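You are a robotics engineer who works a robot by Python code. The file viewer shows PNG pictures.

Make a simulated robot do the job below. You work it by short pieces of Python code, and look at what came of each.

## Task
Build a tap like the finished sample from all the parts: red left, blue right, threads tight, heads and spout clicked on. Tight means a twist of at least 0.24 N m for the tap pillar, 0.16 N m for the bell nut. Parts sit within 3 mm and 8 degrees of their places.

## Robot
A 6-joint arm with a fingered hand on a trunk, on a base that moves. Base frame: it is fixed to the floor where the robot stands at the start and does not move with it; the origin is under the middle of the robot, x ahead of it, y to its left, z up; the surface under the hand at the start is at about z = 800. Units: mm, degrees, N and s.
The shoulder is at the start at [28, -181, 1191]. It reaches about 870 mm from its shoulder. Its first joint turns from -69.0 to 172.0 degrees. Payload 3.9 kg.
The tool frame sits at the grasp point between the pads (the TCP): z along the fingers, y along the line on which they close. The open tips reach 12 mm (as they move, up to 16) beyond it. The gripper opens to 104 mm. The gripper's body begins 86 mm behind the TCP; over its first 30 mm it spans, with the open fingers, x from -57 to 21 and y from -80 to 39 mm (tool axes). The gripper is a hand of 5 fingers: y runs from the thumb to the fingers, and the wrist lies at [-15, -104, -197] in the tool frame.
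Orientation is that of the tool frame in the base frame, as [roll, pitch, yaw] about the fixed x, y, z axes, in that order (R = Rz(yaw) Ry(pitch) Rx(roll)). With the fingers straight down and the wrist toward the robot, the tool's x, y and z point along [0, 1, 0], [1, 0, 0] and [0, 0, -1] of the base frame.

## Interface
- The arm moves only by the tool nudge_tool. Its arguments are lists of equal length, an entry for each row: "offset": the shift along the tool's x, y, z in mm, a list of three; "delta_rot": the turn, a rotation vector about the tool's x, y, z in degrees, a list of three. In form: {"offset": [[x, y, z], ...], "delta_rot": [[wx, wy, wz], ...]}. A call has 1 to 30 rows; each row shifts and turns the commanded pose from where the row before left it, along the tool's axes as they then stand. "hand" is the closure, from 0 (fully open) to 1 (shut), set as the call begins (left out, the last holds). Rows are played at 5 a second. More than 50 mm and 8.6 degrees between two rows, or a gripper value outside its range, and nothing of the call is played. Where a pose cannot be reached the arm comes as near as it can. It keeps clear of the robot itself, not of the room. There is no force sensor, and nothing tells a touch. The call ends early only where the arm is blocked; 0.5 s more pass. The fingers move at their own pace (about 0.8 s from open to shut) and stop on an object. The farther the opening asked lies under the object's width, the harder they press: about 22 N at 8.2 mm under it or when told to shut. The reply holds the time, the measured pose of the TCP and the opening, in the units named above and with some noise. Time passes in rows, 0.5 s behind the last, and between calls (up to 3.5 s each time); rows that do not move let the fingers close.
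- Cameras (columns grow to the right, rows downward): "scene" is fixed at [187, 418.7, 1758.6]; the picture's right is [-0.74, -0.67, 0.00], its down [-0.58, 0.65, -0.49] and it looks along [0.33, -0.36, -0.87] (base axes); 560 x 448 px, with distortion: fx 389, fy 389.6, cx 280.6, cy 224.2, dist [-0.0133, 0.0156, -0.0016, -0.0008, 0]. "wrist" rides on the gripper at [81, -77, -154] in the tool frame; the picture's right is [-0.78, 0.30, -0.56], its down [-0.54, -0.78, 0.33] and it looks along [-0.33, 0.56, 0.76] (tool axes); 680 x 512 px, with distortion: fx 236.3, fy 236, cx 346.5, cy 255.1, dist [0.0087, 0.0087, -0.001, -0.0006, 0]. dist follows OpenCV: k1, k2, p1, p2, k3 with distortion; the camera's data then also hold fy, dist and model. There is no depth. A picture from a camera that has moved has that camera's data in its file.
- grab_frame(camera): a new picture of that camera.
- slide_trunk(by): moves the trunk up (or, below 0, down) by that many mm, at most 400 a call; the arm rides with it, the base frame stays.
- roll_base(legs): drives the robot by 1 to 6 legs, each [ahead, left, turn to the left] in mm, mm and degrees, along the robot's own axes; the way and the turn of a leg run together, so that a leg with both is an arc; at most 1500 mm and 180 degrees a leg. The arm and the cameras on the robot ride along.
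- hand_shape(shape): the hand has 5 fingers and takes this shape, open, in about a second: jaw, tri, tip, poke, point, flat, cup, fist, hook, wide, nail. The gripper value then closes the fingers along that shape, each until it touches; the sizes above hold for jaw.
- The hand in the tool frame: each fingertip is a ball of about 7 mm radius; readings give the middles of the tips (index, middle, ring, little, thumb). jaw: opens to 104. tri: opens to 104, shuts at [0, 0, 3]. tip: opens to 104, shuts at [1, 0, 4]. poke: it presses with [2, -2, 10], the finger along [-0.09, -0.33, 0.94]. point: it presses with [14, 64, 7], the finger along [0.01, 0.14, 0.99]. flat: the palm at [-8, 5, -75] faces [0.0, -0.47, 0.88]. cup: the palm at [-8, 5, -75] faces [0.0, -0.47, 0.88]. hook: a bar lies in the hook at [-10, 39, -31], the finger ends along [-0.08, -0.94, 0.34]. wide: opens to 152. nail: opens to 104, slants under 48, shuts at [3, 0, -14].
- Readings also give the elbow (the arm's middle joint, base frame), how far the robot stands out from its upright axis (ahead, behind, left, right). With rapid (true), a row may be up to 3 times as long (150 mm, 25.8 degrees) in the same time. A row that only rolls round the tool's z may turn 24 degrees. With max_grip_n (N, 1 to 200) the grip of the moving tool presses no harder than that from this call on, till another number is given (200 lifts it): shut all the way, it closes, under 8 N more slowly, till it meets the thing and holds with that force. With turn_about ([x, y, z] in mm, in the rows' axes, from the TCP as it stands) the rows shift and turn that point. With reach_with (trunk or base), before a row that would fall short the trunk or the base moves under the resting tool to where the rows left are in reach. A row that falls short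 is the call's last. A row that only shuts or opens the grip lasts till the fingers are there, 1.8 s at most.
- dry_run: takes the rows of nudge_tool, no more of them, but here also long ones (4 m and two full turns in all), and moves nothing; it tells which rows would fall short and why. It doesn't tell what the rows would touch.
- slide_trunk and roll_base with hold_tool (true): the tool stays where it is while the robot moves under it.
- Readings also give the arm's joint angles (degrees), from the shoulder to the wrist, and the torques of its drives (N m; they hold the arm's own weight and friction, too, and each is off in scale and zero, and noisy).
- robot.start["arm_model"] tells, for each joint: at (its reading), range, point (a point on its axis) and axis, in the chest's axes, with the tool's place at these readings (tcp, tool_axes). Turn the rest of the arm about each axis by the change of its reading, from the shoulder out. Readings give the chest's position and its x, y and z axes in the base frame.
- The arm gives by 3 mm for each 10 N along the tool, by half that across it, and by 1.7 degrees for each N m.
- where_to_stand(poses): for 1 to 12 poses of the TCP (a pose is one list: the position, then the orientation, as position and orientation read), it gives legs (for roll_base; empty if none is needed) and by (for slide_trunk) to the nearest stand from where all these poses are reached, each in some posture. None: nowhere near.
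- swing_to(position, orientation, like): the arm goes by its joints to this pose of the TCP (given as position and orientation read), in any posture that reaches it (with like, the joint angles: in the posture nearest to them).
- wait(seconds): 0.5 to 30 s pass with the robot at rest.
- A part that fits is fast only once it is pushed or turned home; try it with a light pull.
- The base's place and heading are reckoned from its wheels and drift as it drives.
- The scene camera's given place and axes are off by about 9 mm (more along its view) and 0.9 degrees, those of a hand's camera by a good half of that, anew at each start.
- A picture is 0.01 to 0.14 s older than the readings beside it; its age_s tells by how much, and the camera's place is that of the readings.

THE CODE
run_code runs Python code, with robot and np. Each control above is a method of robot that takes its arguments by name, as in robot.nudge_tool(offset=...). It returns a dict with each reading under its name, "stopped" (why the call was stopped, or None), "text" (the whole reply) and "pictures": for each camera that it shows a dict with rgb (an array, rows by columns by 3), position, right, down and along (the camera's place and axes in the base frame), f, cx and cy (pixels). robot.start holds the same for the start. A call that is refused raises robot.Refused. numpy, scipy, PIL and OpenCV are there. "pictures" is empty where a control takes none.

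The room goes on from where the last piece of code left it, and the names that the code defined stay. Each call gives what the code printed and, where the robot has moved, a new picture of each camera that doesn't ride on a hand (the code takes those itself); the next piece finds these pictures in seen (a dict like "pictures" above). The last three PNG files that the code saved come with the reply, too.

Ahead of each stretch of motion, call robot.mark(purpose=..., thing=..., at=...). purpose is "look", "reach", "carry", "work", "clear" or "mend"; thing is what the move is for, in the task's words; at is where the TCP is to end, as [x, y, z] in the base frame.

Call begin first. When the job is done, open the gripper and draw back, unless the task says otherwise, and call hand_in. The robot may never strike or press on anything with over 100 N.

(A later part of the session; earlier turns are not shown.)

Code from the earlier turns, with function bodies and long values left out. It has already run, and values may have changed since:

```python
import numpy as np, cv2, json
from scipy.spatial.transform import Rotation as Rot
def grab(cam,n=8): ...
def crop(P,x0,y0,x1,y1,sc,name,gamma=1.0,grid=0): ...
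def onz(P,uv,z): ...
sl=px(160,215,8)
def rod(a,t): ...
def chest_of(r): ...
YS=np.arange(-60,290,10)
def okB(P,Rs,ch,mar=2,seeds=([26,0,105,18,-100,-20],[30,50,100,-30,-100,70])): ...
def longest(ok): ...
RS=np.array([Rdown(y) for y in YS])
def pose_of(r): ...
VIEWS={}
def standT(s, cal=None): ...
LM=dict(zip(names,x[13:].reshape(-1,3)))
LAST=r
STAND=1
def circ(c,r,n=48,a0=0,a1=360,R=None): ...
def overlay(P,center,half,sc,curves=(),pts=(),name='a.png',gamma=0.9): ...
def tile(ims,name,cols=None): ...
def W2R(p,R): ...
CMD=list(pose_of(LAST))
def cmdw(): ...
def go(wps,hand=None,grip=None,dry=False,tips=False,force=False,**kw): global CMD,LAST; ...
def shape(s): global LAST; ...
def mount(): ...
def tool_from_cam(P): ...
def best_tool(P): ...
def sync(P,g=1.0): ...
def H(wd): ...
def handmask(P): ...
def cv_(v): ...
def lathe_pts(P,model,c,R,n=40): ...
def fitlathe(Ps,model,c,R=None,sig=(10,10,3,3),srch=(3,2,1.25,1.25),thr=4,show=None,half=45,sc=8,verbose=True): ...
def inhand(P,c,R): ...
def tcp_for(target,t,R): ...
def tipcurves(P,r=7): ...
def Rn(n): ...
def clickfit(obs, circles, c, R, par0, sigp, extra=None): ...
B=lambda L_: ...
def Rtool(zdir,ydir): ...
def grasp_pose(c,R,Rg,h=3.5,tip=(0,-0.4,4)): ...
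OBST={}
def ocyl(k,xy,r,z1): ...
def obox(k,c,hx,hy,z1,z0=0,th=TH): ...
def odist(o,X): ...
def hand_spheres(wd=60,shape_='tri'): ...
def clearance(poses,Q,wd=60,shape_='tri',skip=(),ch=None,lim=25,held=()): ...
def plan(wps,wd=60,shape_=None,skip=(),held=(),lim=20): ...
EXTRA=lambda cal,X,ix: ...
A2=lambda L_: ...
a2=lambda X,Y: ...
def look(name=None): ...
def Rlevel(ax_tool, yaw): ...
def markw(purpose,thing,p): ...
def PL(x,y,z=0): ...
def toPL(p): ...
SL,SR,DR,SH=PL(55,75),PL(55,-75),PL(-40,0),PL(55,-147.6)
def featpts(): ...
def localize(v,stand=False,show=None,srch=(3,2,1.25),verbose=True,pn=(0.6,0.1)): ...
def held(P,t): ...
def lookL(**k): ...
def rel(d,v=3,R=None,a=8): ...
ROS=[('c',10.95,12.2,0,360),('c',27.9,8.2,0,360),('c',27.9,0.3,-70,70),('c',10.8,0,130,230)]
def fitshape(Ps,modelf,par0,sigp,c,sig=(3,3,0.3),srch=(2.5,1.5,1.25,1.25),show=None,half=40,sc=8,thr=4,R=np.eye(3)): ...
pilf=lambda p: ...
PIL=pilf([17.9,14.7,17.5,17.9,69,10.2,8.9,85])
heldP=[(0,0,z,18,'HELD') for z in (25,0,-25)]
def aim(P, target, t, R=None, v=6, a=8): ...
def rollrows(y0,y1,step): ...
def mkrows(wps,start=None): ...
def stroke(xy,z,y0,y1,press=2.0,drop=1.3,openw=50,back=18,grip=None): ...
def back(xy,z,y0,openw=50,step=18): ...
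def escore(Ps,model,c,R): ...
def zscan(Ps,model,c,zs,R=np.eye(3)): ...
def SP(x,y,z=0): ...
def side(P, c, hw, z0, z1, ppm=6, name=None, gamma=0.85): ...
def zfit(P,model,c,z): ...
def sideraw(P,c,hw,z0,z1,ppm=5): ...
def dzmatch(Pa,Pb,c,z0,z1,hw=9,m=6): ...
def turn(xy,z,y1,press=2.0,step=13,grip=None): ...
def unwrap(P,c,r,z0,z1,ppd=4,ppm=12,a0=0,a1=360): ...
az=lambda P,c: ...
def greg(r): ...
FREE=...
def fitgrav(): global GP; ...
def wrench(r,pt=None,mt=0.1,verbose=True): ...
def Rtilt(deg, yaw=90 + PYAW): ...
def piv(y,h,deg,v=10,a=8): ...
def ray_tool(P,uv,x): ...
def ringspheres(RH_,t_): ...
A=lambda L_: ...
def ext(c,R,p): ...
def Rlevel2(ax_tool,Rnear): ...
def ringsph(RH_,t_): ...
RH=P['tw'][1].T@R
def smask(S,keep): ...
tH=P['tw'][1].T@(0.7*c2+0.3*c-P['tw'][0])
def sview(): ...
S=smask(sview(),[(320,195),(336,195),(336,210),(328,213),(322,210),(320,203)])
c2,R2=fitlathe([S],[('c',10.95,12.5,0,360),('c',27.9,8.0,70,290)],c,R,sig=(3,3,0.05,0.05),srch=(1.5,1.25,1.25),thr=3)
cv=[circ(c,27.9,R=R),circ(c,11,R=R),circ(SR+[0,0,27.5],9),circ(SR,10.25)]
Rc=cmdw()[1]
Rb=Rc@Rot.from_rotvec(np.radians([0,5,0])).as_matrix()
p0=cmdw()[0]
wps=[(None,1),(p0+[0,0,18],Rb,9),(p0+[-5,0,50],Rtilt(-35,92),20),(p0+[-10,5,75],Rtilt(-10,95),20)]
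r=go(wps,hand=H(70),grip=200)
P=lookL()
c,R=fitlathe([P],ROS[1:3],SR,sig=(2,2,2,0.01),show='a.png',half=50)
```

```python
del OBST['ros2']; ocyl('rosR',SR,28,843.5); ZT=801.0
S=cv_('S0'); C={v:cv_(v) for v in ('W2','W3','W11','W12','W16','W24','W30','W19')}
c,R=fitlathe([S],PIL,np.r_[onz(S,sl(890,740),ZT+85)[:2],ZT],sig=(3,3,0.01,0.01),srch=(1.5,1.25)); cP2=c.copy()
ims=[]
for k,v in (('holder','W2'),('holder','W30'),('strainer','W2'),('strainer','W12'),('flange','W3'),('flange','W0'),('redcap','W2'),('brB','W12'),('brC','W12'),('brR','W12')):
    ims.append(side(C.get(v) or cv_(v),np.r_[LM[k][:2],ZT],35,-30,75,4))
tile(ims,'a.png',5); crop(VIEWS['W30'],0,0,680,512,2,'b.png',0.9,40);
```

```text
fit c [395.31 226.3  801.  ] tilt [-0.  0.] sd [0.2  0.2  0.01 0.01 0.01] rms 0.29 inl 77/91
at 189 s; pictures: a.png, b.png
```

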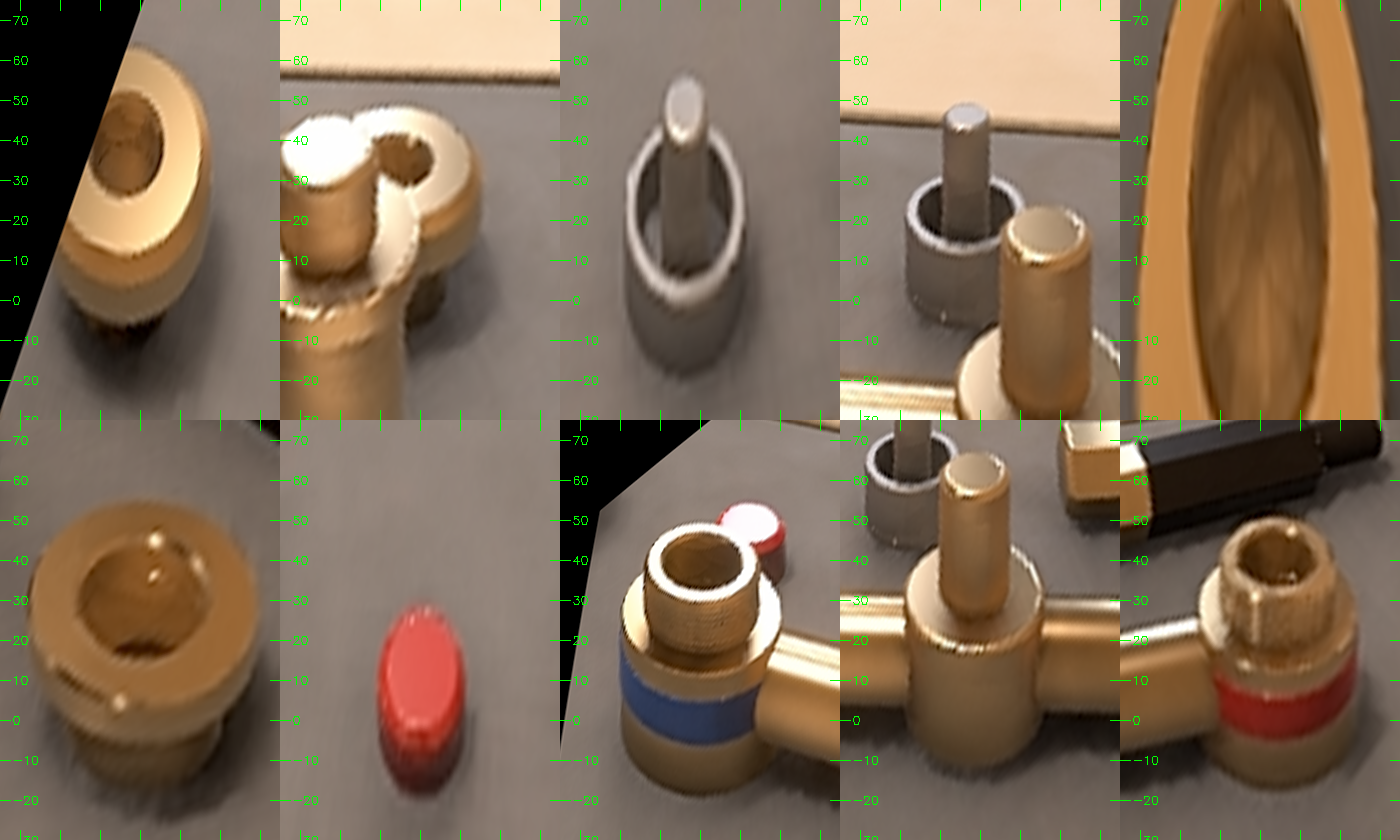

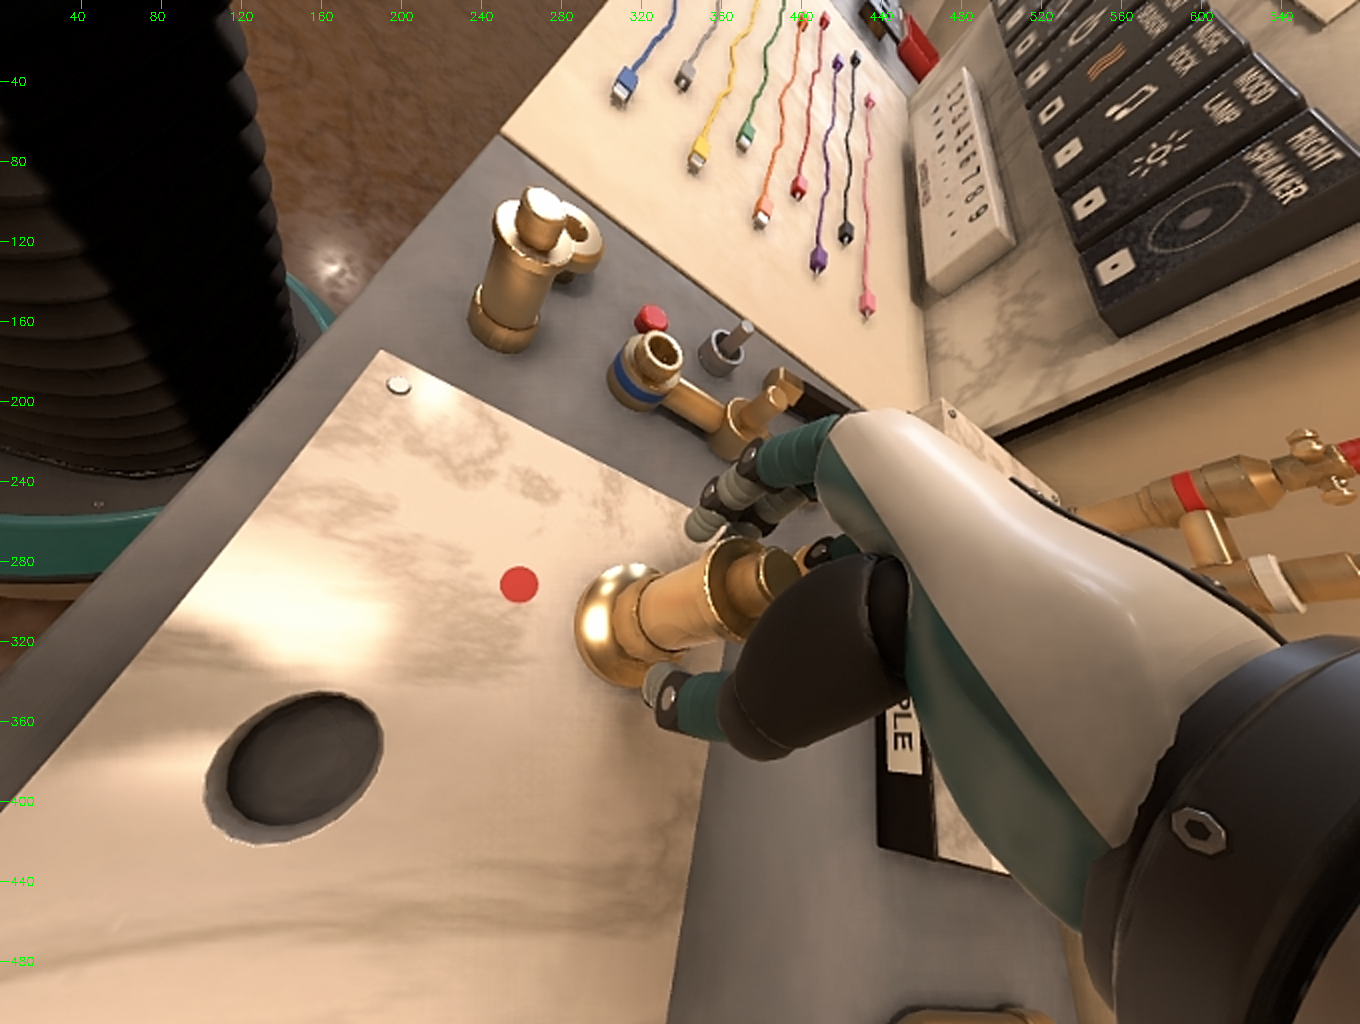

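```python
def chw(r=None,d=(0,0,0)):
    ch=chest_of(r or LAST); Rs,ts=standT(STAND); return (Rs@ch[0]+ts+np.array(d,float),Rs@ch[1])
def ranges(pts,ch):
    P_=np.array([p for p in pts.values() for _ in YS],float)
    ok,_=okB(P_,np.tile(RS,(len(pts),1,1)),ch); ok=ok.reshape(len(pts),-1)
    return ', '.join(k+' '+('%d..%d'%longest(o)[1:] if o.any() else '-') for k,o in zip(pts,ok))
up=lambda p,z:np.r_[np.array(p)[:2],z]
pts={'pil2':up(cP2,845),'pil2up':up(cP2,905),'sR':up(SR,890),'sRup':up(SR,950),'flange':up(LM['flange'],830),'strainer':up(LM['strainer'],840),'holder':up(LM['holder'],830),'holderup':up(LM['holder'],880),'br':up(LM['brC'],820),'brup':up(LM['brC'],950),'brplace':PL(55,0,120),'drain':up(DR,845),'drainup':up(DR,890),'shole':up(SH,845),'sholeup':up(SH,890),'redcap':up(LM['redcap'],815)}
for d in [(0,0,0),(0,0,60),(0,0,110),(0,50,0),(-20,60,0),(0,50,60)]: print(d,ranges(pts,chw(d=d)))
print(robot.where_to_stand(poses=[[*W2R(up(cP2,905),np.eye(3))[0],180,0,130],[*W2R(up(LM['holder'],880),np.eye(3))[0],180,0,140]])['text'])
```

```text
(0, 0, 0) pil2 100..160, pil2up 110..110, sR -10..170, sRup 10..160, flange 0..160, strainer 110..180, holder 130..150, holderup -, br -30..210, brup 70..150, brplace 20..160, drain 10..180, drainup 30..70, shole -50..150, sholeup -30..150, redcap 120..170
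(0, 0, 60) pil2 100..170, pil2up 100..160, sR -30..180, sRup -10..170, flange 20..150, strainer 100..210, holder 130..170, holderup 130..160, br -10..190, brup 60..170, brplace 0..170, drain -10..190, drainup 0..190, shole -40..140, sholeup -50..150, redcap 110..190
(0, 0, 110) pil2 90..180, pil2up 100..170, sR -50..170, sRup -30..180, flange 30..140, strainer 90..200, holder 120..190, holderup 130..170, br 0..180, brup 50..190, brplace -10..170, drain -20..190, drainup -10..190, shole -30..130, sholeup -40..140, redcap 100..240
(0, 50, 0) pil2 70..170, pil2up 80..170, sR -20..160, sRup 0..150, flange 0..150, strainer 80..180, holder 110..160, holderup 110..140, br -30..200, brup 10..150, brplace 20..160, drain 10..70, drainup 20..60, shole -30..130, sholeup -40..130, redcap 90..170
(-20, 60, 0) pil2 50..170, pil2up 60..170, sR -40..150, sRup -20..150, flange 10..140, strainer 50..190, holder 100..160, holderup 100..150, br -20..190, brup 0..160, brplace 0..160, drain 0..180, drainup 20..70, shole -20..120, sholeup -30..120, redcap 80..180
(0, 50, 60) pil2 60..180, pil2up 70..170, sR -50..150, sRup -20..160, flange 10..140, strainer 60..210, holder 100..180, holderup 110..160, br -20..190, brup 0..170, brplace 0..170, drain -10..190, drainup 0..80, shole -20..120, sholeup -30..130, redcap 80..190
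legs: []
by: 0.0
at 189 s; pictures: scene
```

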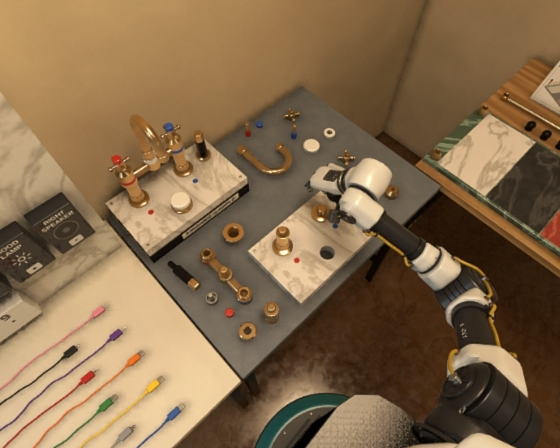

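```python
markw('reach','second tap pillar',up(cP2,845))
p_before=pose_of(LAST)
r=robot.slide_trunk(by=70); LAST=r; print(r['text'])
p_after=pose_of(r); CMD=[CMD[0]+(p_after[0]-p_before[0]),p_after[1]@p_before[1].T@CMD[1]]
shape('tri')
```

```text
time_s: 190.4
position: [485.5, -58.9, 988.6]
orientation: [-180.0, 10.1, 95.0]
width: 68.3
shape: tip
fingertips: [[-0.7, 42.3, 3.9], [-9.0, -3.8, -47.0], [-24.8, -7.1, -56.1], [-36.4, -7.4, -61.4], [-0.8, -42.7, 2.8]]
joint angles: [18.3, 45.6, 0.0, 106.4, 37.3, -82.1, 2.6]
joint torques: [11.76, 11.93, 0.34, 4.64, -0.85, 0.63, 0.03]
elbow: [99.1, -27.5, 1051.5]
trunk travel left (down, up): [-367.0, 90.0]
robot x, y, heading: [-17.7, 389.8, 0.3]
stands out: [557.0, 284.0, 284.0, 498.0]
chest position: [-39.5, 384.2, 1263.8]
chest axes: [[0.9997, 0.0057, -0.0234], [-0.0056, 1.0, 0.0037], [0.0235, -0.0035, 0.9997]]
tri 94.7 [[9.2, 56.9, 3.4], [-8.0, 52.5, 5.4], [-24.8, -7.1, -56.1], [-36.4, -7.4, -61.4], [0.4, -58.7, 2.1]] None
at 191 s; pictures: scene
```

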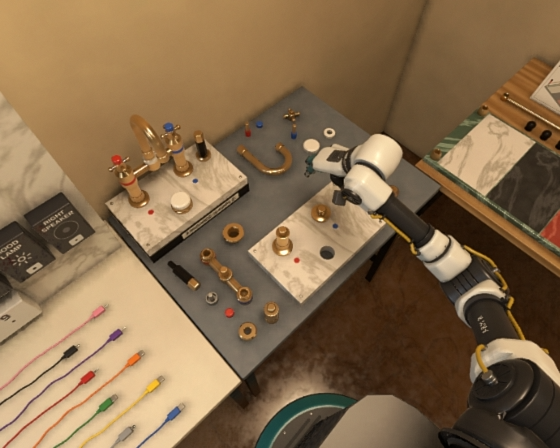

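```python
ocyl('pil2',cP2,18,886); ocyl('holder',LM['holder'],23,834); ocyl('strainer',LM['strainer'],16,848); ocyl('brC',LM['brC'],18,864); ocyl('flange',LM['flange'],29,832)
yw=128; pg=tcp_for(cP2+[0,0,40],np.array([0,-0.8,4.]),yw)
wps=[((470,40,972),115,35),((440,150,945),125,35),(pg+[5,-8,68],yw,28),(pg+[0,0,52],yw,14)]
plan(wps+[(pg,yw,15)],58,skip=('pil2',))
```

```text
model q min [   3.   -3.  108.   19. -102.  -33.] max [ 18.  45. 126.  52. -82.   1.] bad []
clear holder/tip 8@17, holder/fing 20@17
18 rows
at 191 s; pictures: none, as the robot has not moved
```

```python
r=go(wps,hand=H(52),tips=True); FREE.append(r)
P=lookL(); c,R=fitlathe([P],PIL,cP2,sig=(3,3,0.3,0.01),show='a.png',half=50); inhand(P,c,R); crop(P,0,0,680,512,2,'b.png',0.9,40);
```

```text
t 197.2 pos [396.75 226.23 898.3 ] yaw 127.8 dev [ 0.81 -0.56  1.3 ] rdev [ 0.02  0.14 -0.15] w 50.5 stop None
   q [7.2, -2.5, 0.0, 125.3, 19.6, -100.4, -29.3] tau [8.79, -0.56, 0.23, 5.63, -0.24, 0.72, -0.06]
   tips [[9.2, 33.1, 4.4], [-9.6, 33.3, 3.8], [-24.8, -7.1, -56.1], [-36.8, -8.0, -61.8], [-0.3, -33.7, 2.9]]
W64
loc W64 [ 0.55 -0.94  0.81  0.15 -0.05 -0.14]  rms 0.17 inl 54/61 ['reddot', 'smp_red', 'eF', 'eN']
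fit c [395.6  224.2  800.95] tilt [-0. -0.] sd [0.16 0.07 0.27 0.01 0.01] rms 0.31 inl 75/93
in hand [ 1.23 -0.38 96.18] axis [ 0. -0. -1.] tilt 0.1
at 197 s; pictures: scene, a.png, b.png
```

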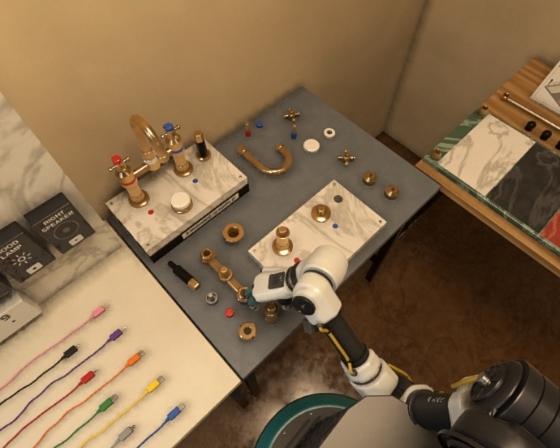

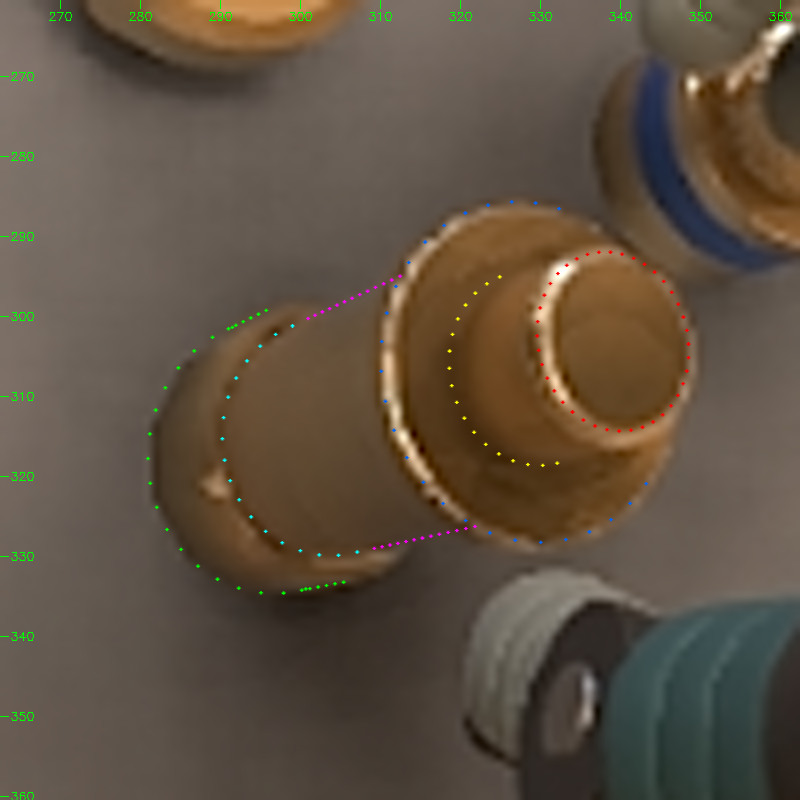

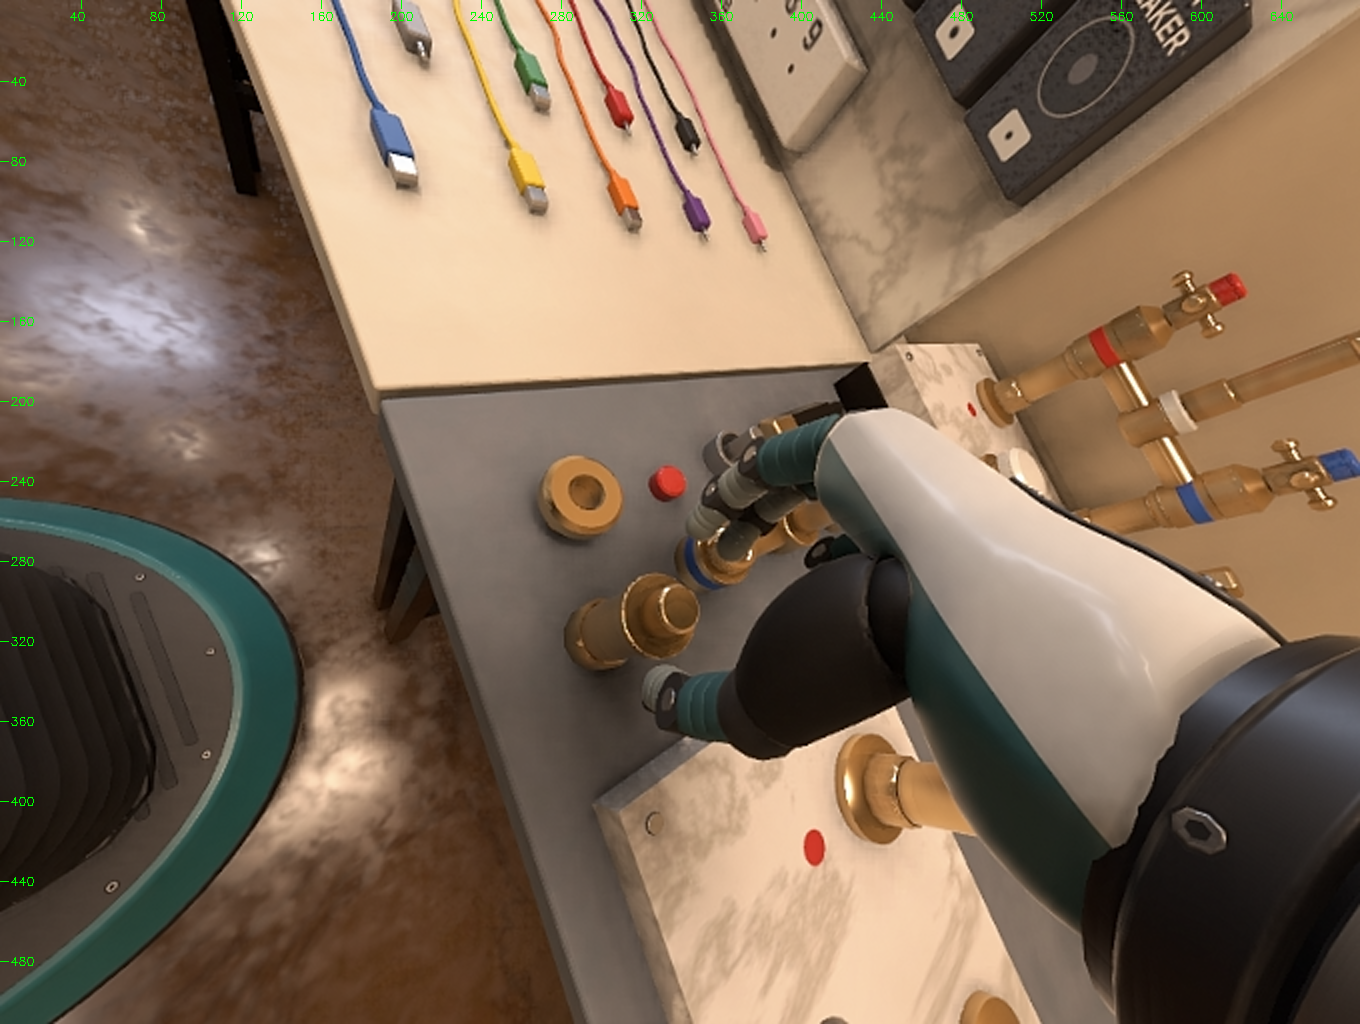

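```python
cP2=c.copy(); w_=aim(P,cP2,np.array([0,-0.8,43.5]),v=8)
r=go([(w_[0]+[0,0,12],w_[1],16),w_])
r=go([(None,1)],hand=1,tips=True)
P=look(); c,R=fitlathe([P],PIL,held(P,np.array([0,-1,43.5])),sig=(3,3,3,2),show='a.png',half=50); tH,ax=inhand(P,c,R); RH=P['tw'][1].T@R
p0=cmdw()[0]; del OBST['pil2']
pt=tcp_for(SR+[0,0,50],tH,172)
wps=[(p0+[0,0,20],yw,10),(p0+[3,-10,50],yw,20),((412,130,912),136,32),((420,30,918),150,35),((465,-55,925),166,30),(pt,172,18)]
plan(wps+[(tcp_for(SR+[0,0,20],tH,172),172),(tcp_for(SR+[0,0,15],tH,85),85),(tcp_for(SR+[0,0,12],tH,-25),-25)],30,held=heldP,skip=('table',))
```

```text
t 198.6 pos [396.15 226.33 848.  ] yaw 127.8 dev [ 0.77 -1.7   3.68] rdev [ 0.02  0.14 -0.15] w 50.5 stop None
   q [2.9, -2.7, 0.0, 119.6, 19.2, -91.1, -32.8] tau [8.77, -0.59, 0.28, 6.01, -0.32, 0.71, -0.08]
t 200.4 pos [396.05 226.13 848.  ] yaw 127.8 dev [ 0.67 -1.9   3.68] rdev [ 0.02  0.14 -0.15] w 21.9 stop None
   q [2.9, -2.7, 0.0, 119.6, 19.1, -91.1, -32.8] tau [8.53, -0.35, 0.26, 6.34, -0.14, 0.62, -0.01]
   tips [[8.9, 16.4, 4.4], [-8.5, 18.3, 3.9], [-24.9, -6.7, -58.3], [-35.9, -8.3, -63.7], [-0.3, -19.8, 2.0]]
W65
fit c [395.14 226.07 802.25] tilt [-0.54  1.05] sd [0.36 0.15 0.74 0.21 0.27] rms 0.26 inl 45/50
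in hand [-1.12 -0.99 45.4 ] axis [-0.    0.02 -1.  ] tilt 1.0
model q min [   3.   -2.   26.  -26. -109. -107.] max [ 62.  49. 125.  80. -68. 100.] bad []
clear studR/HELD -13@40, rosR/HELD 2@41, plate/HELD 14@40, pilL/curl 18@7, holder/tip 20@0
42 rows
at 200 s; pictures: scene, a.png
```

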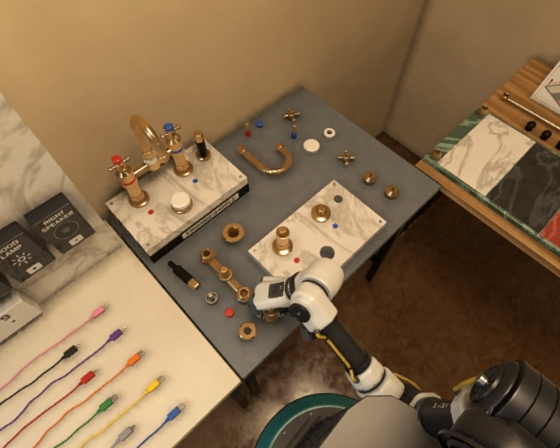

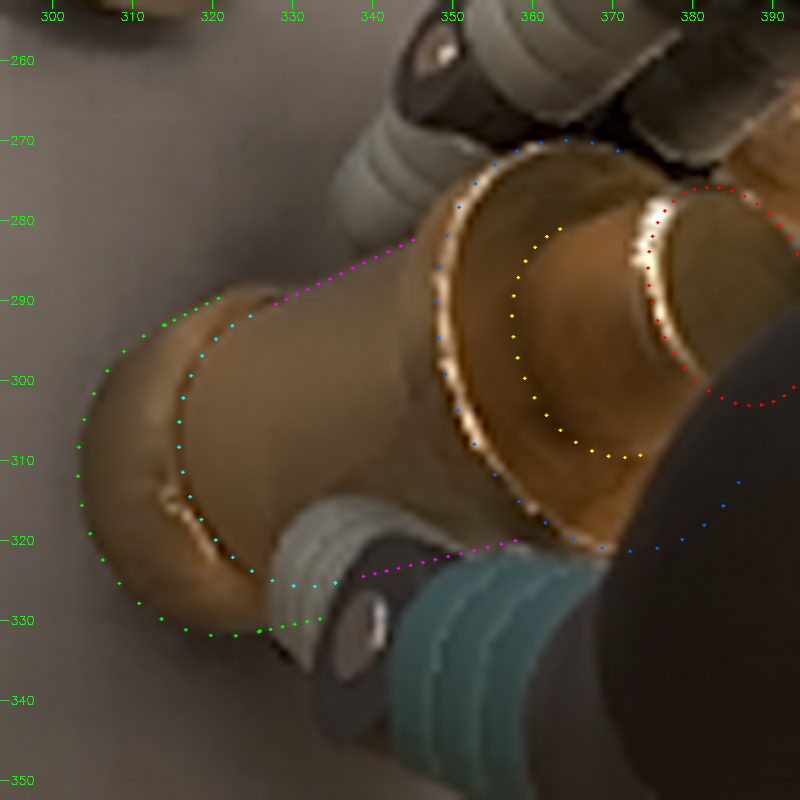

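```python
wrench(LAST)
markw('carry','second tap pillar',tcp_for(SR+[0,0,20],tH,172))
r=go(wps,tips=True); wrench(r)
P=lookL(); c,R=fitlathe([P],PIL,held(P,tH),P['tw'][1]@RH,sig=(2,2,1,2),show='a.png',half=55); t,ax=inhand(P,c,R); print(c-SR); print(r['chest position'])
```

```text
F [-0.4  0.4  0.1] M [ 0.   -0.02  0.03] sd Mz 0.06 dtau [-0.39 -0.15  0.07  0.12 -0.03 -0.01]
t 204.2 pos [490.95 -78.02 926.3 ] yaw 171.9 dev [ 1.64 -2.46  0.11] rdev [ 0.1   0.69 -0.05] w 19.8 stop None
   q [57.0, 35.0, 0.0, 40.6, 56.3, -109.8, -97.8] tau [17.93, 6.83, 0.28, 6.24, 0.15, -0.07, -0.03]
   tips [[8.7, 15.1, 2.9], [-9.0, 17.9, 3.9], [-24.5, -5.7, -65.0], [-36.0, -5.9, -69.9], [1.8, -20.3, 2.5]]
   F [0.5 0.3 1.8] M [-0.02  0.02  0.05] sd Mz 0.06 dtau [ 1.12 -0.27  0.56  0.15  0.01 -0.03]
W66
loc W66 [ 0.02 -1.82  1.33  0.07 -0.04  0.11]  rms 0.16 inl 252/257 ['reddot', 'bluedot', 'drain', 'shole', 'smp_red', 'eF', 'eR', 'eN', 'eL', 'sNR', 'sNL']
fit c [491.   -78.07 881.8 ] tilt [0.77 1.95] sd [0.26 0.26 0.73 0.2  0.24] rms 0.20 inl 47/54
in hand [-0.84 -0.38 45.6 ] axis [-0.04  0.01 -1.  ] tilt 2.2
[ 0.72 -1.37 51.02]
[-39.0, 385.7, 1263.4]
at 204 s; pictures: scene, a.png
```

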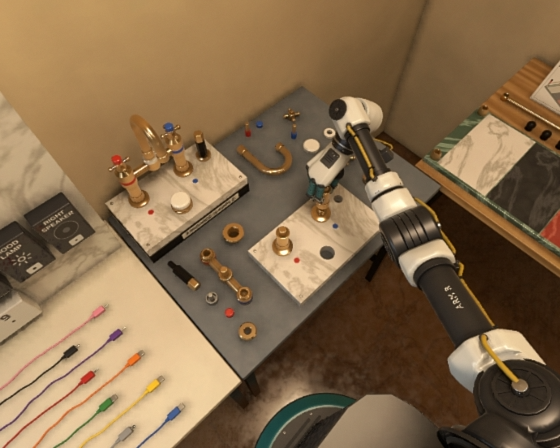

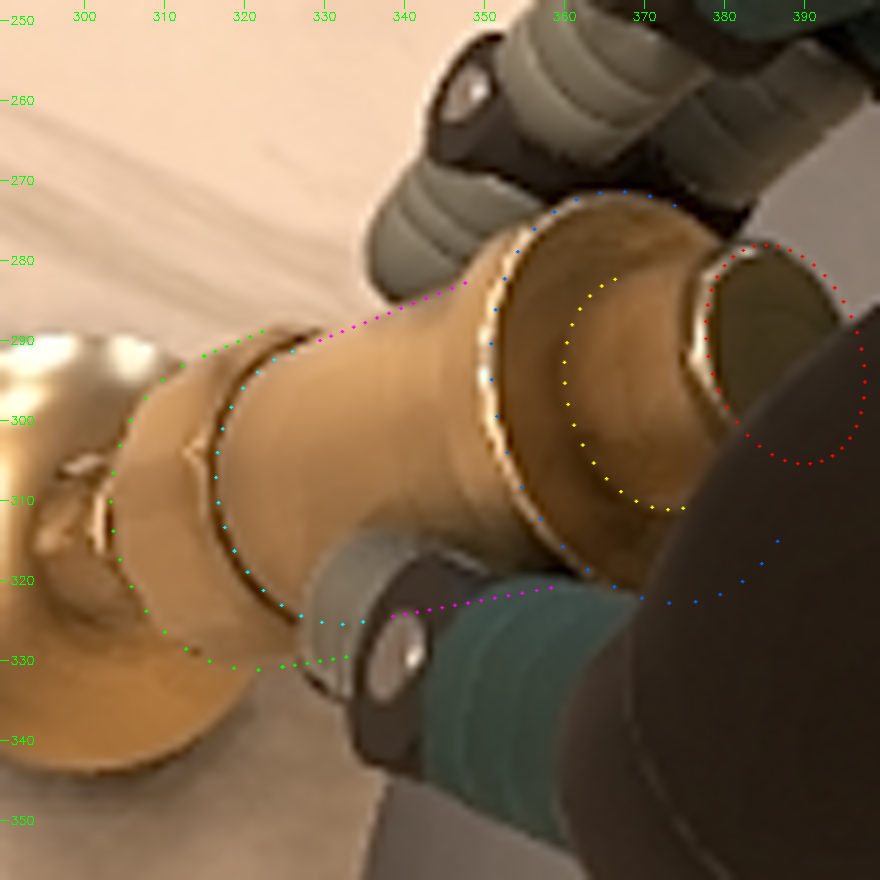

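```python
tH=t.copy(); RH=P['tw'][1].T@R
def straighten(R_part,g=1.0):
    a=R_part[:,2]; v=np.cross(a,[0,0,1.]); s=np.linalg.norm(v); return rod(v/s,g*np.arctan2(s,a[2]))@cmdw()[1]
Rs_=straighten(R,0.8)
r=go([aim(P,SR+[0,0,31.5],tH,R=Rs_,v=7)])
P=lookL(); c,R=fitlathe([P],PIL,held(P,tH),P['tw'][1]@RH,sig=(1,1,1,1),show='a.png',half=55); print(held(P,tH)-SR,c-SR,R[:,2])
```

```text
t 205.9 pos [485.95 -76.91 909.2 ] yaw 171.9 dev [-0.87 -2.67  2.58] rdev [ 0.02  0.71 -0.05] w 19.8 stop None
   q [51.0, 36.2, 0.0, 46.7, 60.8, -107.5, -97.0] tau [16.9, 9.15, 0.31, 5.99, 0.25, -0.09, 0.0]
W67
loc W67 [ 1.04 -1.54 -0.34  0.01  0.06  0.11]  rms 0.16 inl 241/251 ['reddot', 'bluedot', 'drain', 'shole', 'smp_red', 'eF', 'eR', 'eN', 'eL', 'sFR', 'sNR', 'sNL']
fit c [488.21 -76.37 862.5 ] tilt [0.4 0.3] sd [0.27 0.26 0.68 0.2  0.24] rms 0.26 inl 46/55
[-2.13 -0.17 32.13] [-2.07  0.33 31.71] [ 0.02 -0.    1.  ]
at 206 s; pictures: scene, a.png
```

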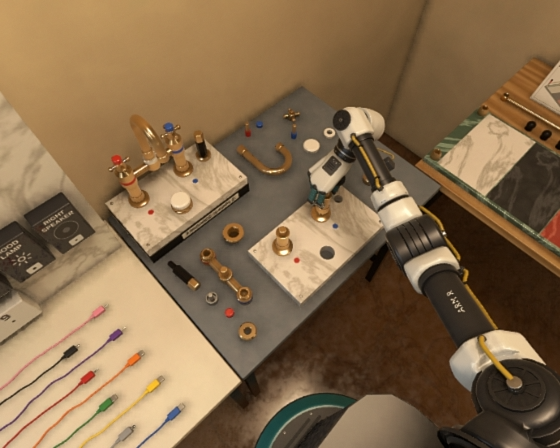

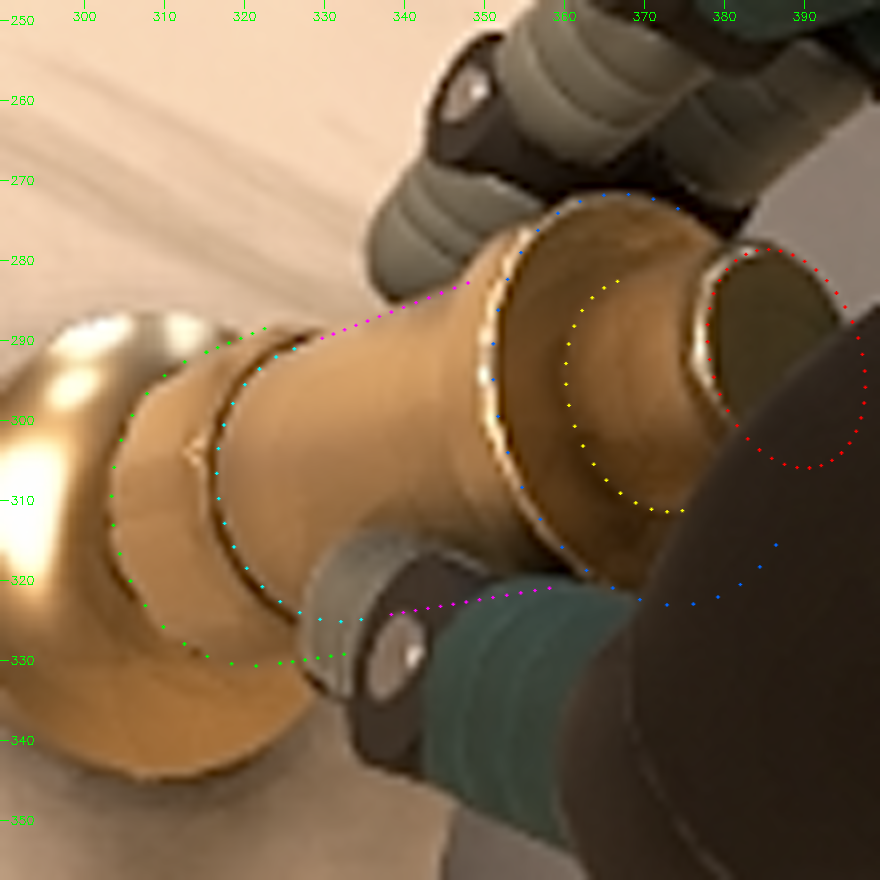

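```python
markw('work','second tap pillar',tcp_for(SR+[0,0,12],tH,10))
r=go([rel([1.8,0,-1.5],2.5),rel([1.8,0,-8.5],2.5)]); x=wrench(r)
P=lookL(); print(held(P,tH)-SR)
if x[2]>-4:
    d=held(P,tH)-SR
    r=go([rel([-0.5*d[0],-0.5*d[1],16.8-d[2]],2.3)]); wrench(r)
    P=lookL(); print(held(P,tH)-SR)
Pref2=P; side(P,SR,35,-45,125,6,'a.png');
```

```text
t 207.0 pos [488.95 -75.81 899.2 ] yaw 172.0 dev [ 0.34 -1.58  1.08] rdev [0.04 0.81 0.05] w 19.8 stop None
   q [51.6, 35.5, 0.0, 44.4, 59.6, -106.4, -98.5] tau [16.87, 8.39, 0.32, 6.33, 0.34, -0.05, 0.04]
   F [0.1 0.6 2.3] M [ 0.02 -0.03 -0.04] sd Mz 0.06 dtau [ 0.56  0.43  0.72  0.31 -0.    0.04]
W68
loc W68 [-0.24 -0.73  0.3  -0.12 -0.05  0.08]  rms 0.15 inl 244/252 ['reddot', 'bluedot', 'drain', 'shole', 'smp_red', 'eF', 'eR', 'eN', 'eL', 'sNR', 'sNL']
[-0.72  1.15 23.78]
t 208.2 pos [489.25 -76.61 895.7 ] yaw 171.9 dev [ 0.27 -1.8   4.55] rdev [ 0.02  0.71 -0.05] w 19.9 stop None
   q [53.4, 34.9, 0.0, 40.6, 57.8, -105.4, -100.7] tau [15.51, 5.98, 0.32, 4.86, 0.04, 0.55, -0.16]
   F [ 2.6  0.1 -4.9] M [-0.01  0.01  0.05] sd Mz 0.06 dtau [-1.   -1.68 -0.78  0.02  0.62 -0.16]
W69
loc W69 [ 0.9  -0.1   0.46 -0.02  0.03  0.06]  rms 0.16 inl 232/247 ['reddot', 'bluedot', 'drain', 'shole', 'smp_red', 'eF', 'eR', 'eN', 'eL', 'sFR', 'sNR', 'sNL']
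[ 0.15  0.19 19.38]
at 208 s; pictures: scene, a.png
```

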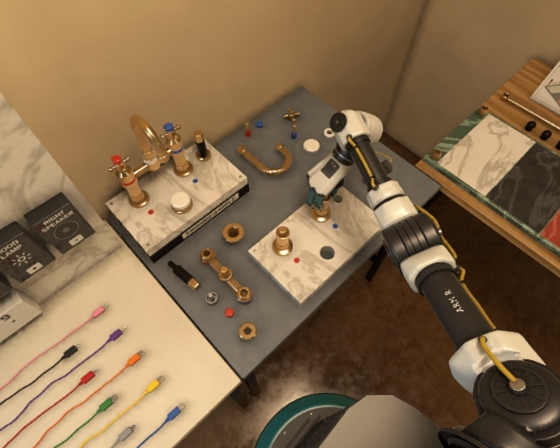

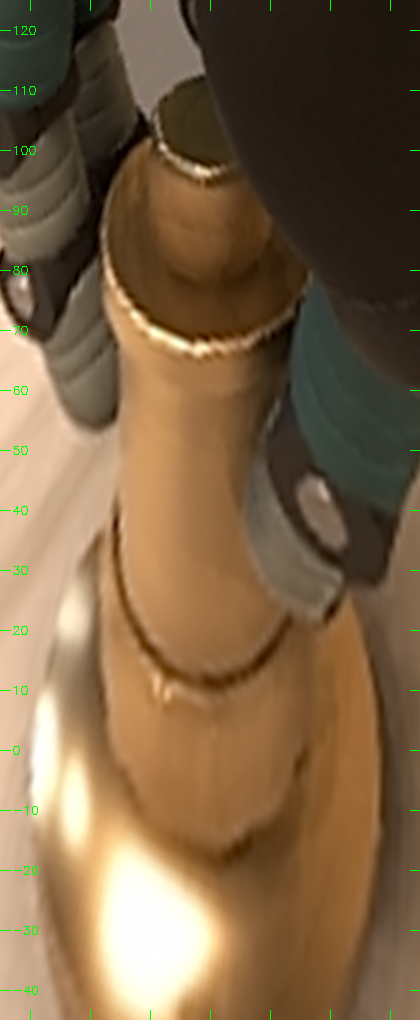

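```python
pc,Rc=cmdw(); ax0=pc-(P['tw'][0]-SR); ax0[2]=0; print(pc,ax0)
def Rz(d): return rod(np.array([0,0,1.]),np.radians(d))
wps=[(ax0+Rz(-d)@(pc-ax0)+[0,0,0.8-d/180],Rz(-d)@Rc,30,8.4) for d in np.linspace(0,180,23)[1:]]
r=go(wps,tips=True); wrench(r)
xy=ax0[:2]*0.5+SR[:2]*0.5+np.array([0.3,0]); zc=892.0
back(xy,zc,170,openw=46); P=lookL(verbose=False); print('   >>> dz',dzmatch(Pref2,P,SR,0,30,m=9),dzmatch(Pref2,P,SR,55,100,m=9),inhand(P,SR+[0,0,58],np.eye(3))[0])
turn(xy,zc,-10,press=2.6); wrench(LAST); zc-=0.9
back(xy,zc,170,openw=46); P=lookL(verbose=False); print('   >>> dz',dzmatch(Pref2,P,SR,0,30,m=9),dzmatch(Pref2,P,SR,55,100,m=9),inhand(P,SR+[0,0,58],np.eye(3))[0])
```

```text
[488.98 -74.81 891.15] [490.88 -75.5    0.  ]
t 213.0 pos [492.24 -78.22 893.3 ] yaw -8.4 dev [-0.54 -2.04  2.35] rdev [-0.14 -0.08 -0.34] w 20.6 stop None
   q [37.4, 14.7, 0.0, 65.2, -26.4, -102.3, 83.3] tau [12.89, 3.94, 0.32, 3.86, -0.86, -1.1, -0.18]
   tips [[8.7, 15.1, 2.9], [-9.2, 17.3, 2.8], [-25.4, -3.9, -66.2], [-36.4, -5.0, -71.1], [1.6, -18.9, 3.0]]
   F [-4.6  1.3 -3.8] M [-0.04  0.04 -0.07] sd Mz 0.06 dtau [-3.27 -1.22 -2.07  0.47 -1.2  -0.18]
t 217.2 pos [492.85 -76.72 891.5 ] yaw 170.2 dev [ 1.97 -0.63 -0.5 ] rdev [0.07 0.39 0.25] w 46.2 stop None
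   q [58.1, 33.7, 0.0, 32.5, 53.6, -103.9, -102.1] tau [16.76, 7.48, 0.33, 5.95, -0.01, -0.13, 0.0]
W70
in hand [1.78 0.05 3.49] axis [ 0.01  0.   -1.  ] tilt 0.5
   >>> dz (np.float64(-2.6), np.float64(0.2), 0.76) (np.float64(-2.2), np.float64(0.4), 0.64) [1.78 0.05 3.49]
t 221.7 pos [489.45 -76.62 890.  ] yaw -10.1 dev [-1.43 -0.52  0.6 ] rdev [ 0.27  0.36 -0.05] w 22.0 stop None
   q [36.1, 14.9, 0.0, 66.7, -25.3, -102.6, 85.7] tau [16.84, 5.84, 0.34, 5.94, -1.43, 0.94, 0.19]
   tips [[8.8, 17.5, 4.6], [-9.2, 16.3, 3.6], [-25.3, -4.5, -65.4], [-38.1, -5.9, -71.1], [-0.6, -19.3, 2.5]]
   F [ 3.6 -2.6 -1.2] M [-0.02  0.02 -0.04] sd Mz 0.06 dtau [ 0.92  0.58  0.02 -0.11  0.84  0.19]
t 226.0 pos [492.04 -78.72 890.  ] yaw 170.0 dev [ 1.16 -2.63 -1.1 ] rdev [0.2  0.57 0.05] w 46.4 stop None
   q [58.9, 33.7, 0.0, 30.8, 53.1, -103.5, -102.8] tau [17.75, 6.35, 0.26, 5.66, -0.05, -0.05, -0.02]
W71
in hand [1.21 1.04 2.44] axis [ 0.01  0.   -1.  ] tilt 0.7
   >>> dz (np.float64(-3.6), np.float64(0.4), 0.85) (np.float64(-2.8), np.float64(1.0), 0.7) [1.21 1.04 2.44]
at 226 s; pictures: scene
```

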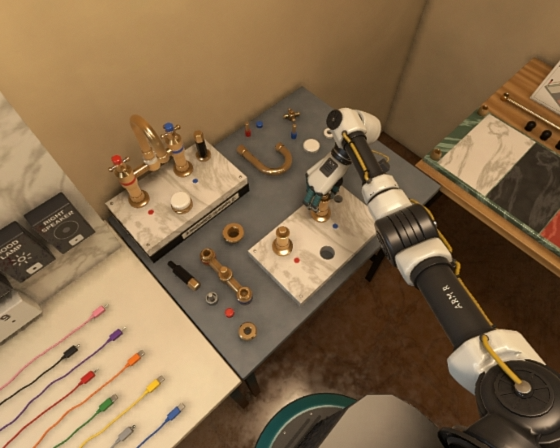

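```python
import inspect
markw('work','right tap pillar',(*xy,zc))
for i in range(4):
    turn(xy,zc,-10,press=2.6); x=wrench(LAST,(*SR[:2],zc-4))
    if x[5]<-0.22: print('tightening'); break
    zc-=0.9; back(xy,zc,170,openw=46); P=lookL(verbose=False); print(i,'dz',dzmatch(Pref2,P,SR,0,30,m=9))
zscan([P],PIL,SR,np.arange(10,20,.5)); side(P,SR,35,-5,60,8,'a.png');
```

```text
t 230.6 pos [487.85 -77.61 889.3 ] yaw -10.2 dev [-3.04 -1.52  0.8 ] rdev [ 0.27  0.36 -0.15] w 19.3 stop None
   q [36.1, 14.7, 0.0, 66.6, -25.6, -102.5, 85.9] tau [17.98, 6.13, 0.33, 6.7, -1.79, 0.88, 0.17]
   tips [[9.7, 18.0, 3.8], [-8.8, 16.8, 4.4], [-24.5, -4.4, -64.9], [-37.2, -5.2, -71.3], [-0.6, -19.8, 3.4]]
   F [ 3.1 -2.2  1.5] M [-0.02  0.02 -0.01] sd Mz 0.06 dtau [ 2.05  0.92  0.77 -0.46  0.78  0.17]
t 235.3 pos [491.55 -78.12 890.6 ] yaw 169.8 dev [ 0.66 -2.03  0.4 ] rdev [-0.05  0.31 -0.15] w 45.3 stop None
   q [57.4, 33.9, 0.0, 33.3, 54.1, -103.9, -101.6] tau [16.97, 7.01, 0.33, 5.78, 0.09, -0.11, -0.02]
W72
0 dz (np.float64(-4.6), np.float64(0.0), 0.62)
t 240.0 pos [489.65 -76.82 889.7 ] yaw -10.1 dev [-1.23 -0.72  2.1 ] rdev [-0.14  0.33 -0.05] w 19.1 stop None
   q [36.2, 14.7, 0.0, 66.3, -25.9, -102.2, 86.1] tau [16.01, 5.95, 0.28, 5.67, -1.08, 0.36, 0.05]
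   tips [[9.2, 16.7, 4.5], [-8.9, 15.9, 2.8], [-26.4, -4.1, -66.0], [-36.8, -4.7, -70.8], [0.0, -19.0, 2.9]]
   F [ 1.3 -1.2 -1.5] M [ 0.08 -0.   -0.01] sd Mz 0.06 dtau [ 0.06  0.74 -0.26  0.25  0.26  0.05]
t 244.1 pos [491.95 -77.82 888.7 ] yaw 169.8 dev [ 1.06 -1.73 -0.6 ] rdev [ 0.53  0.11 -0.15] w 46.0 stop None
   q [57.7, 33.9, 0.0, 32.6, 54.3, -103.6, -102.0] tau [16.65, 7.27, 0.35, 5.89, -0.05, -0.15, 0.01]
W73
1 dz (np.float64(-4.8), np.float64(0.6), 0.6)
t 248.5 pos [488.45 -77.11 887.2 ] yaw -10.3 dev [-2.43 -1.02  0.5 ] rdev [-0.01  0.51 -0.25] w 20.2 stop None
   q [36.0, 14.8, 0.0, 66.4, -25.5, -102.3, 86.1] tau [16.58, 5.76, 0.33, 5.77, -1.56, 0.45, 0.11]
   tips [[8.7, 17.4, 4.5], [-7.5, 16.5, 2.7], [-24.2, -3.6, -65.6], [-37.1, -6.4, -71.3], [0.8, -20.1, 2.9]]
   F [ 1.5 -1.9 -0.4] M [-0.03  0.03 -0.05] sd Mz 0.06 dtau [ 0.67  0.51 -0.16 -0.23  0.36  0.11]
t 252.7 pos [491.94 -78.72 889.4 ] yaw 169.8 dev [ 1.06 -2.63  1.  ] rdev [ 0.28  0.46 -0.15] w 45.8 stop None
   q [58.9, 33.6, 0.0, 30.4, 53.0, -103.2, -103.0] tau [16.81, 7.24, 0.23, 5.98, -0.04, -0.08, 0.0]
W74
2 dz (np.float64(-6.2), np.float64(0.4), 0.66)
t 257.3 pos [489.45 -77.22 888.4 ] yaw -10.3 dev [-1.43 -1.12  2.6 ] rdev [-0.24  0.35 -0.25] w 20.1 stop None
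   q [36.1, 14.6, 0.0, 66.1, -26.0, -102.0, 86.2] tau [16.26, 5.2, 0.3, 5.41, -1.26, 0.71, 0.14]
   tips [[10.3, 17.2, 4.5], [-9.1, 15.9, 3.9], [-25.1, -3.7, -65.7], [-36.8, -5.0, -71.7], [-0.1, -18.9, 2.3]]
   F [ 2.8 -2.1 -2.3] M [-0.03  0.04 -0.05] sd Mz 0.06 dtau [ 0.32 -0.   -0.53  0.07  0.62  0.14]
t 261.4 pos [491.55 -78.02 888.4 ] yaw 169.5 dev [ 0.66 -1.93  0.9 ] rdev [ 0.12  0.08 -0.45] w 45.8 stop None
   q [56.6, 34.0, 0.0, 34.3, 54.8, -103.5, -101.3] tau [16.51, 7.61, 0.24, 5.9, -0.05, -0.07, 0.0]
W75
3 dz (np.float64(-6.4), np.float64(0.8), 0.66)
zscan best 15.0 score [15. 15. 16. 16. 17. 18. 18. 19. 21. 22. 23. 23. 22. 22. 20. 18. 16. 15. 14. 13.]
at 261 s; pictures: scene, a.png
```

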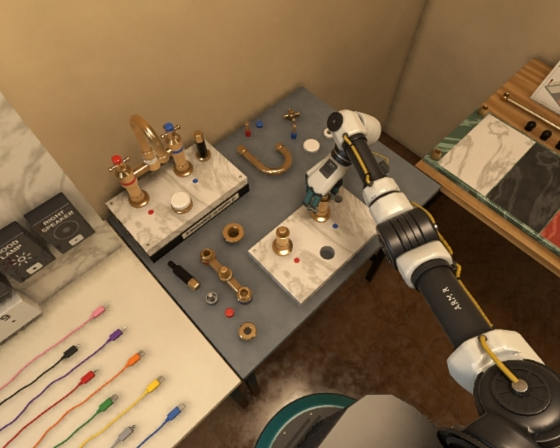

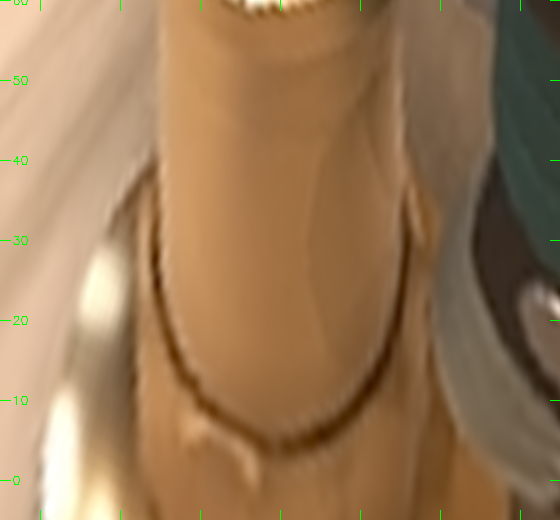

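```python
turn(xy,zc,-10,press=2.6); x=wrench(LAST,(*SR[:2],zc-4))
if x[5]>-0.22:
    zc-=0.9; back(xy,zc,170,openw=46); P=lookL(verbose=False); print('dz',dzmatch(Pref2,P,SR,0,30,m=10))
    zscan([P],PIL,SR,np.arange(10,20,.5))
    turn(xy,zc,80,press=2.6); x=wrench(LAST,(*SR[:2],zc-4))
```

```text
t 266.1 pos [488.75 -76.71 887.7 ] yaw -10.5 dev [-2.13 -0.62  2.8 ] rdev [ 0.07  0.39 -0.45] w 19.9 stop None
   q [36.1, 14.7, 0.0, 66.0, -25.7, -102.2, 86.4] tau [16.86, 4.97, 0.33, 6.38, -1.03, 0.53, 0.09]
   tips [[8.8, 16.5, 3.6], [-9.7, 15.8, 2.7], [-25.5, -4.8, -65.5], [-37.5, -5.8, -69.6], [1.4, -19.6, 1.6]]
   F [ 2.3  0.6 -0.1] M [ 0.06 -0.01 -0.03] sd Mz 0.06 dtau [ 0.93 -0.24  0.45  0.3   0.44  0.09]
t 270.3 pos [492.35 -76.32 886.6 ] yaw 169.8 dev [ 1.47 -0.23 -0.  ] rdev [ 0.12  0.69 -0.15] w 46.1 stop None
   q [58.8, 33.5, 0.0, 30.2, 52.9, -102.9, -103.1] tau [16.7, 7.17, 0.36, 5.92, -0.06, -0.09, 0.01]
W76
dz (np.float64(-8.2), np.float64(0.2), 0.66)
zscan best 14.0 score [15. 16. 17. 18. 19. 20. 21. 22. 23. 23. 23. 22. 20. 18. 16. 15. 14. 13. 13. 12.]
t 273.8 pos [490.04 -78.62 885.1 ] yaw 79.6 dev [-0.84 -2.52  1.1 ] rdev [ 0.1  -0.02 -0.35] w 22.0 stop None
   q [13.9, 38.2, 0.0, 94.1, 30.4, -69.6, 13.4] tau [11.03, 10.6, 0.32, 4.78, -0.89, 0.75, -0.07]
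   tips [[8.1, 17.9, 3.8], [-10.0, 16.8, 3.1], [-25.5, -4.9, -64.7], [-37.4, -6.1, -70.4], [0.4, -19.4, 2.5]]
   F [ 1.  -0.7 -1.9] M [0.02 0.   0.07] sd Mz 0.06 dtau [-0.54 -0.03 -0.65  0.04 -0.02 -0.07]
at 274 s; pictures: scene
```

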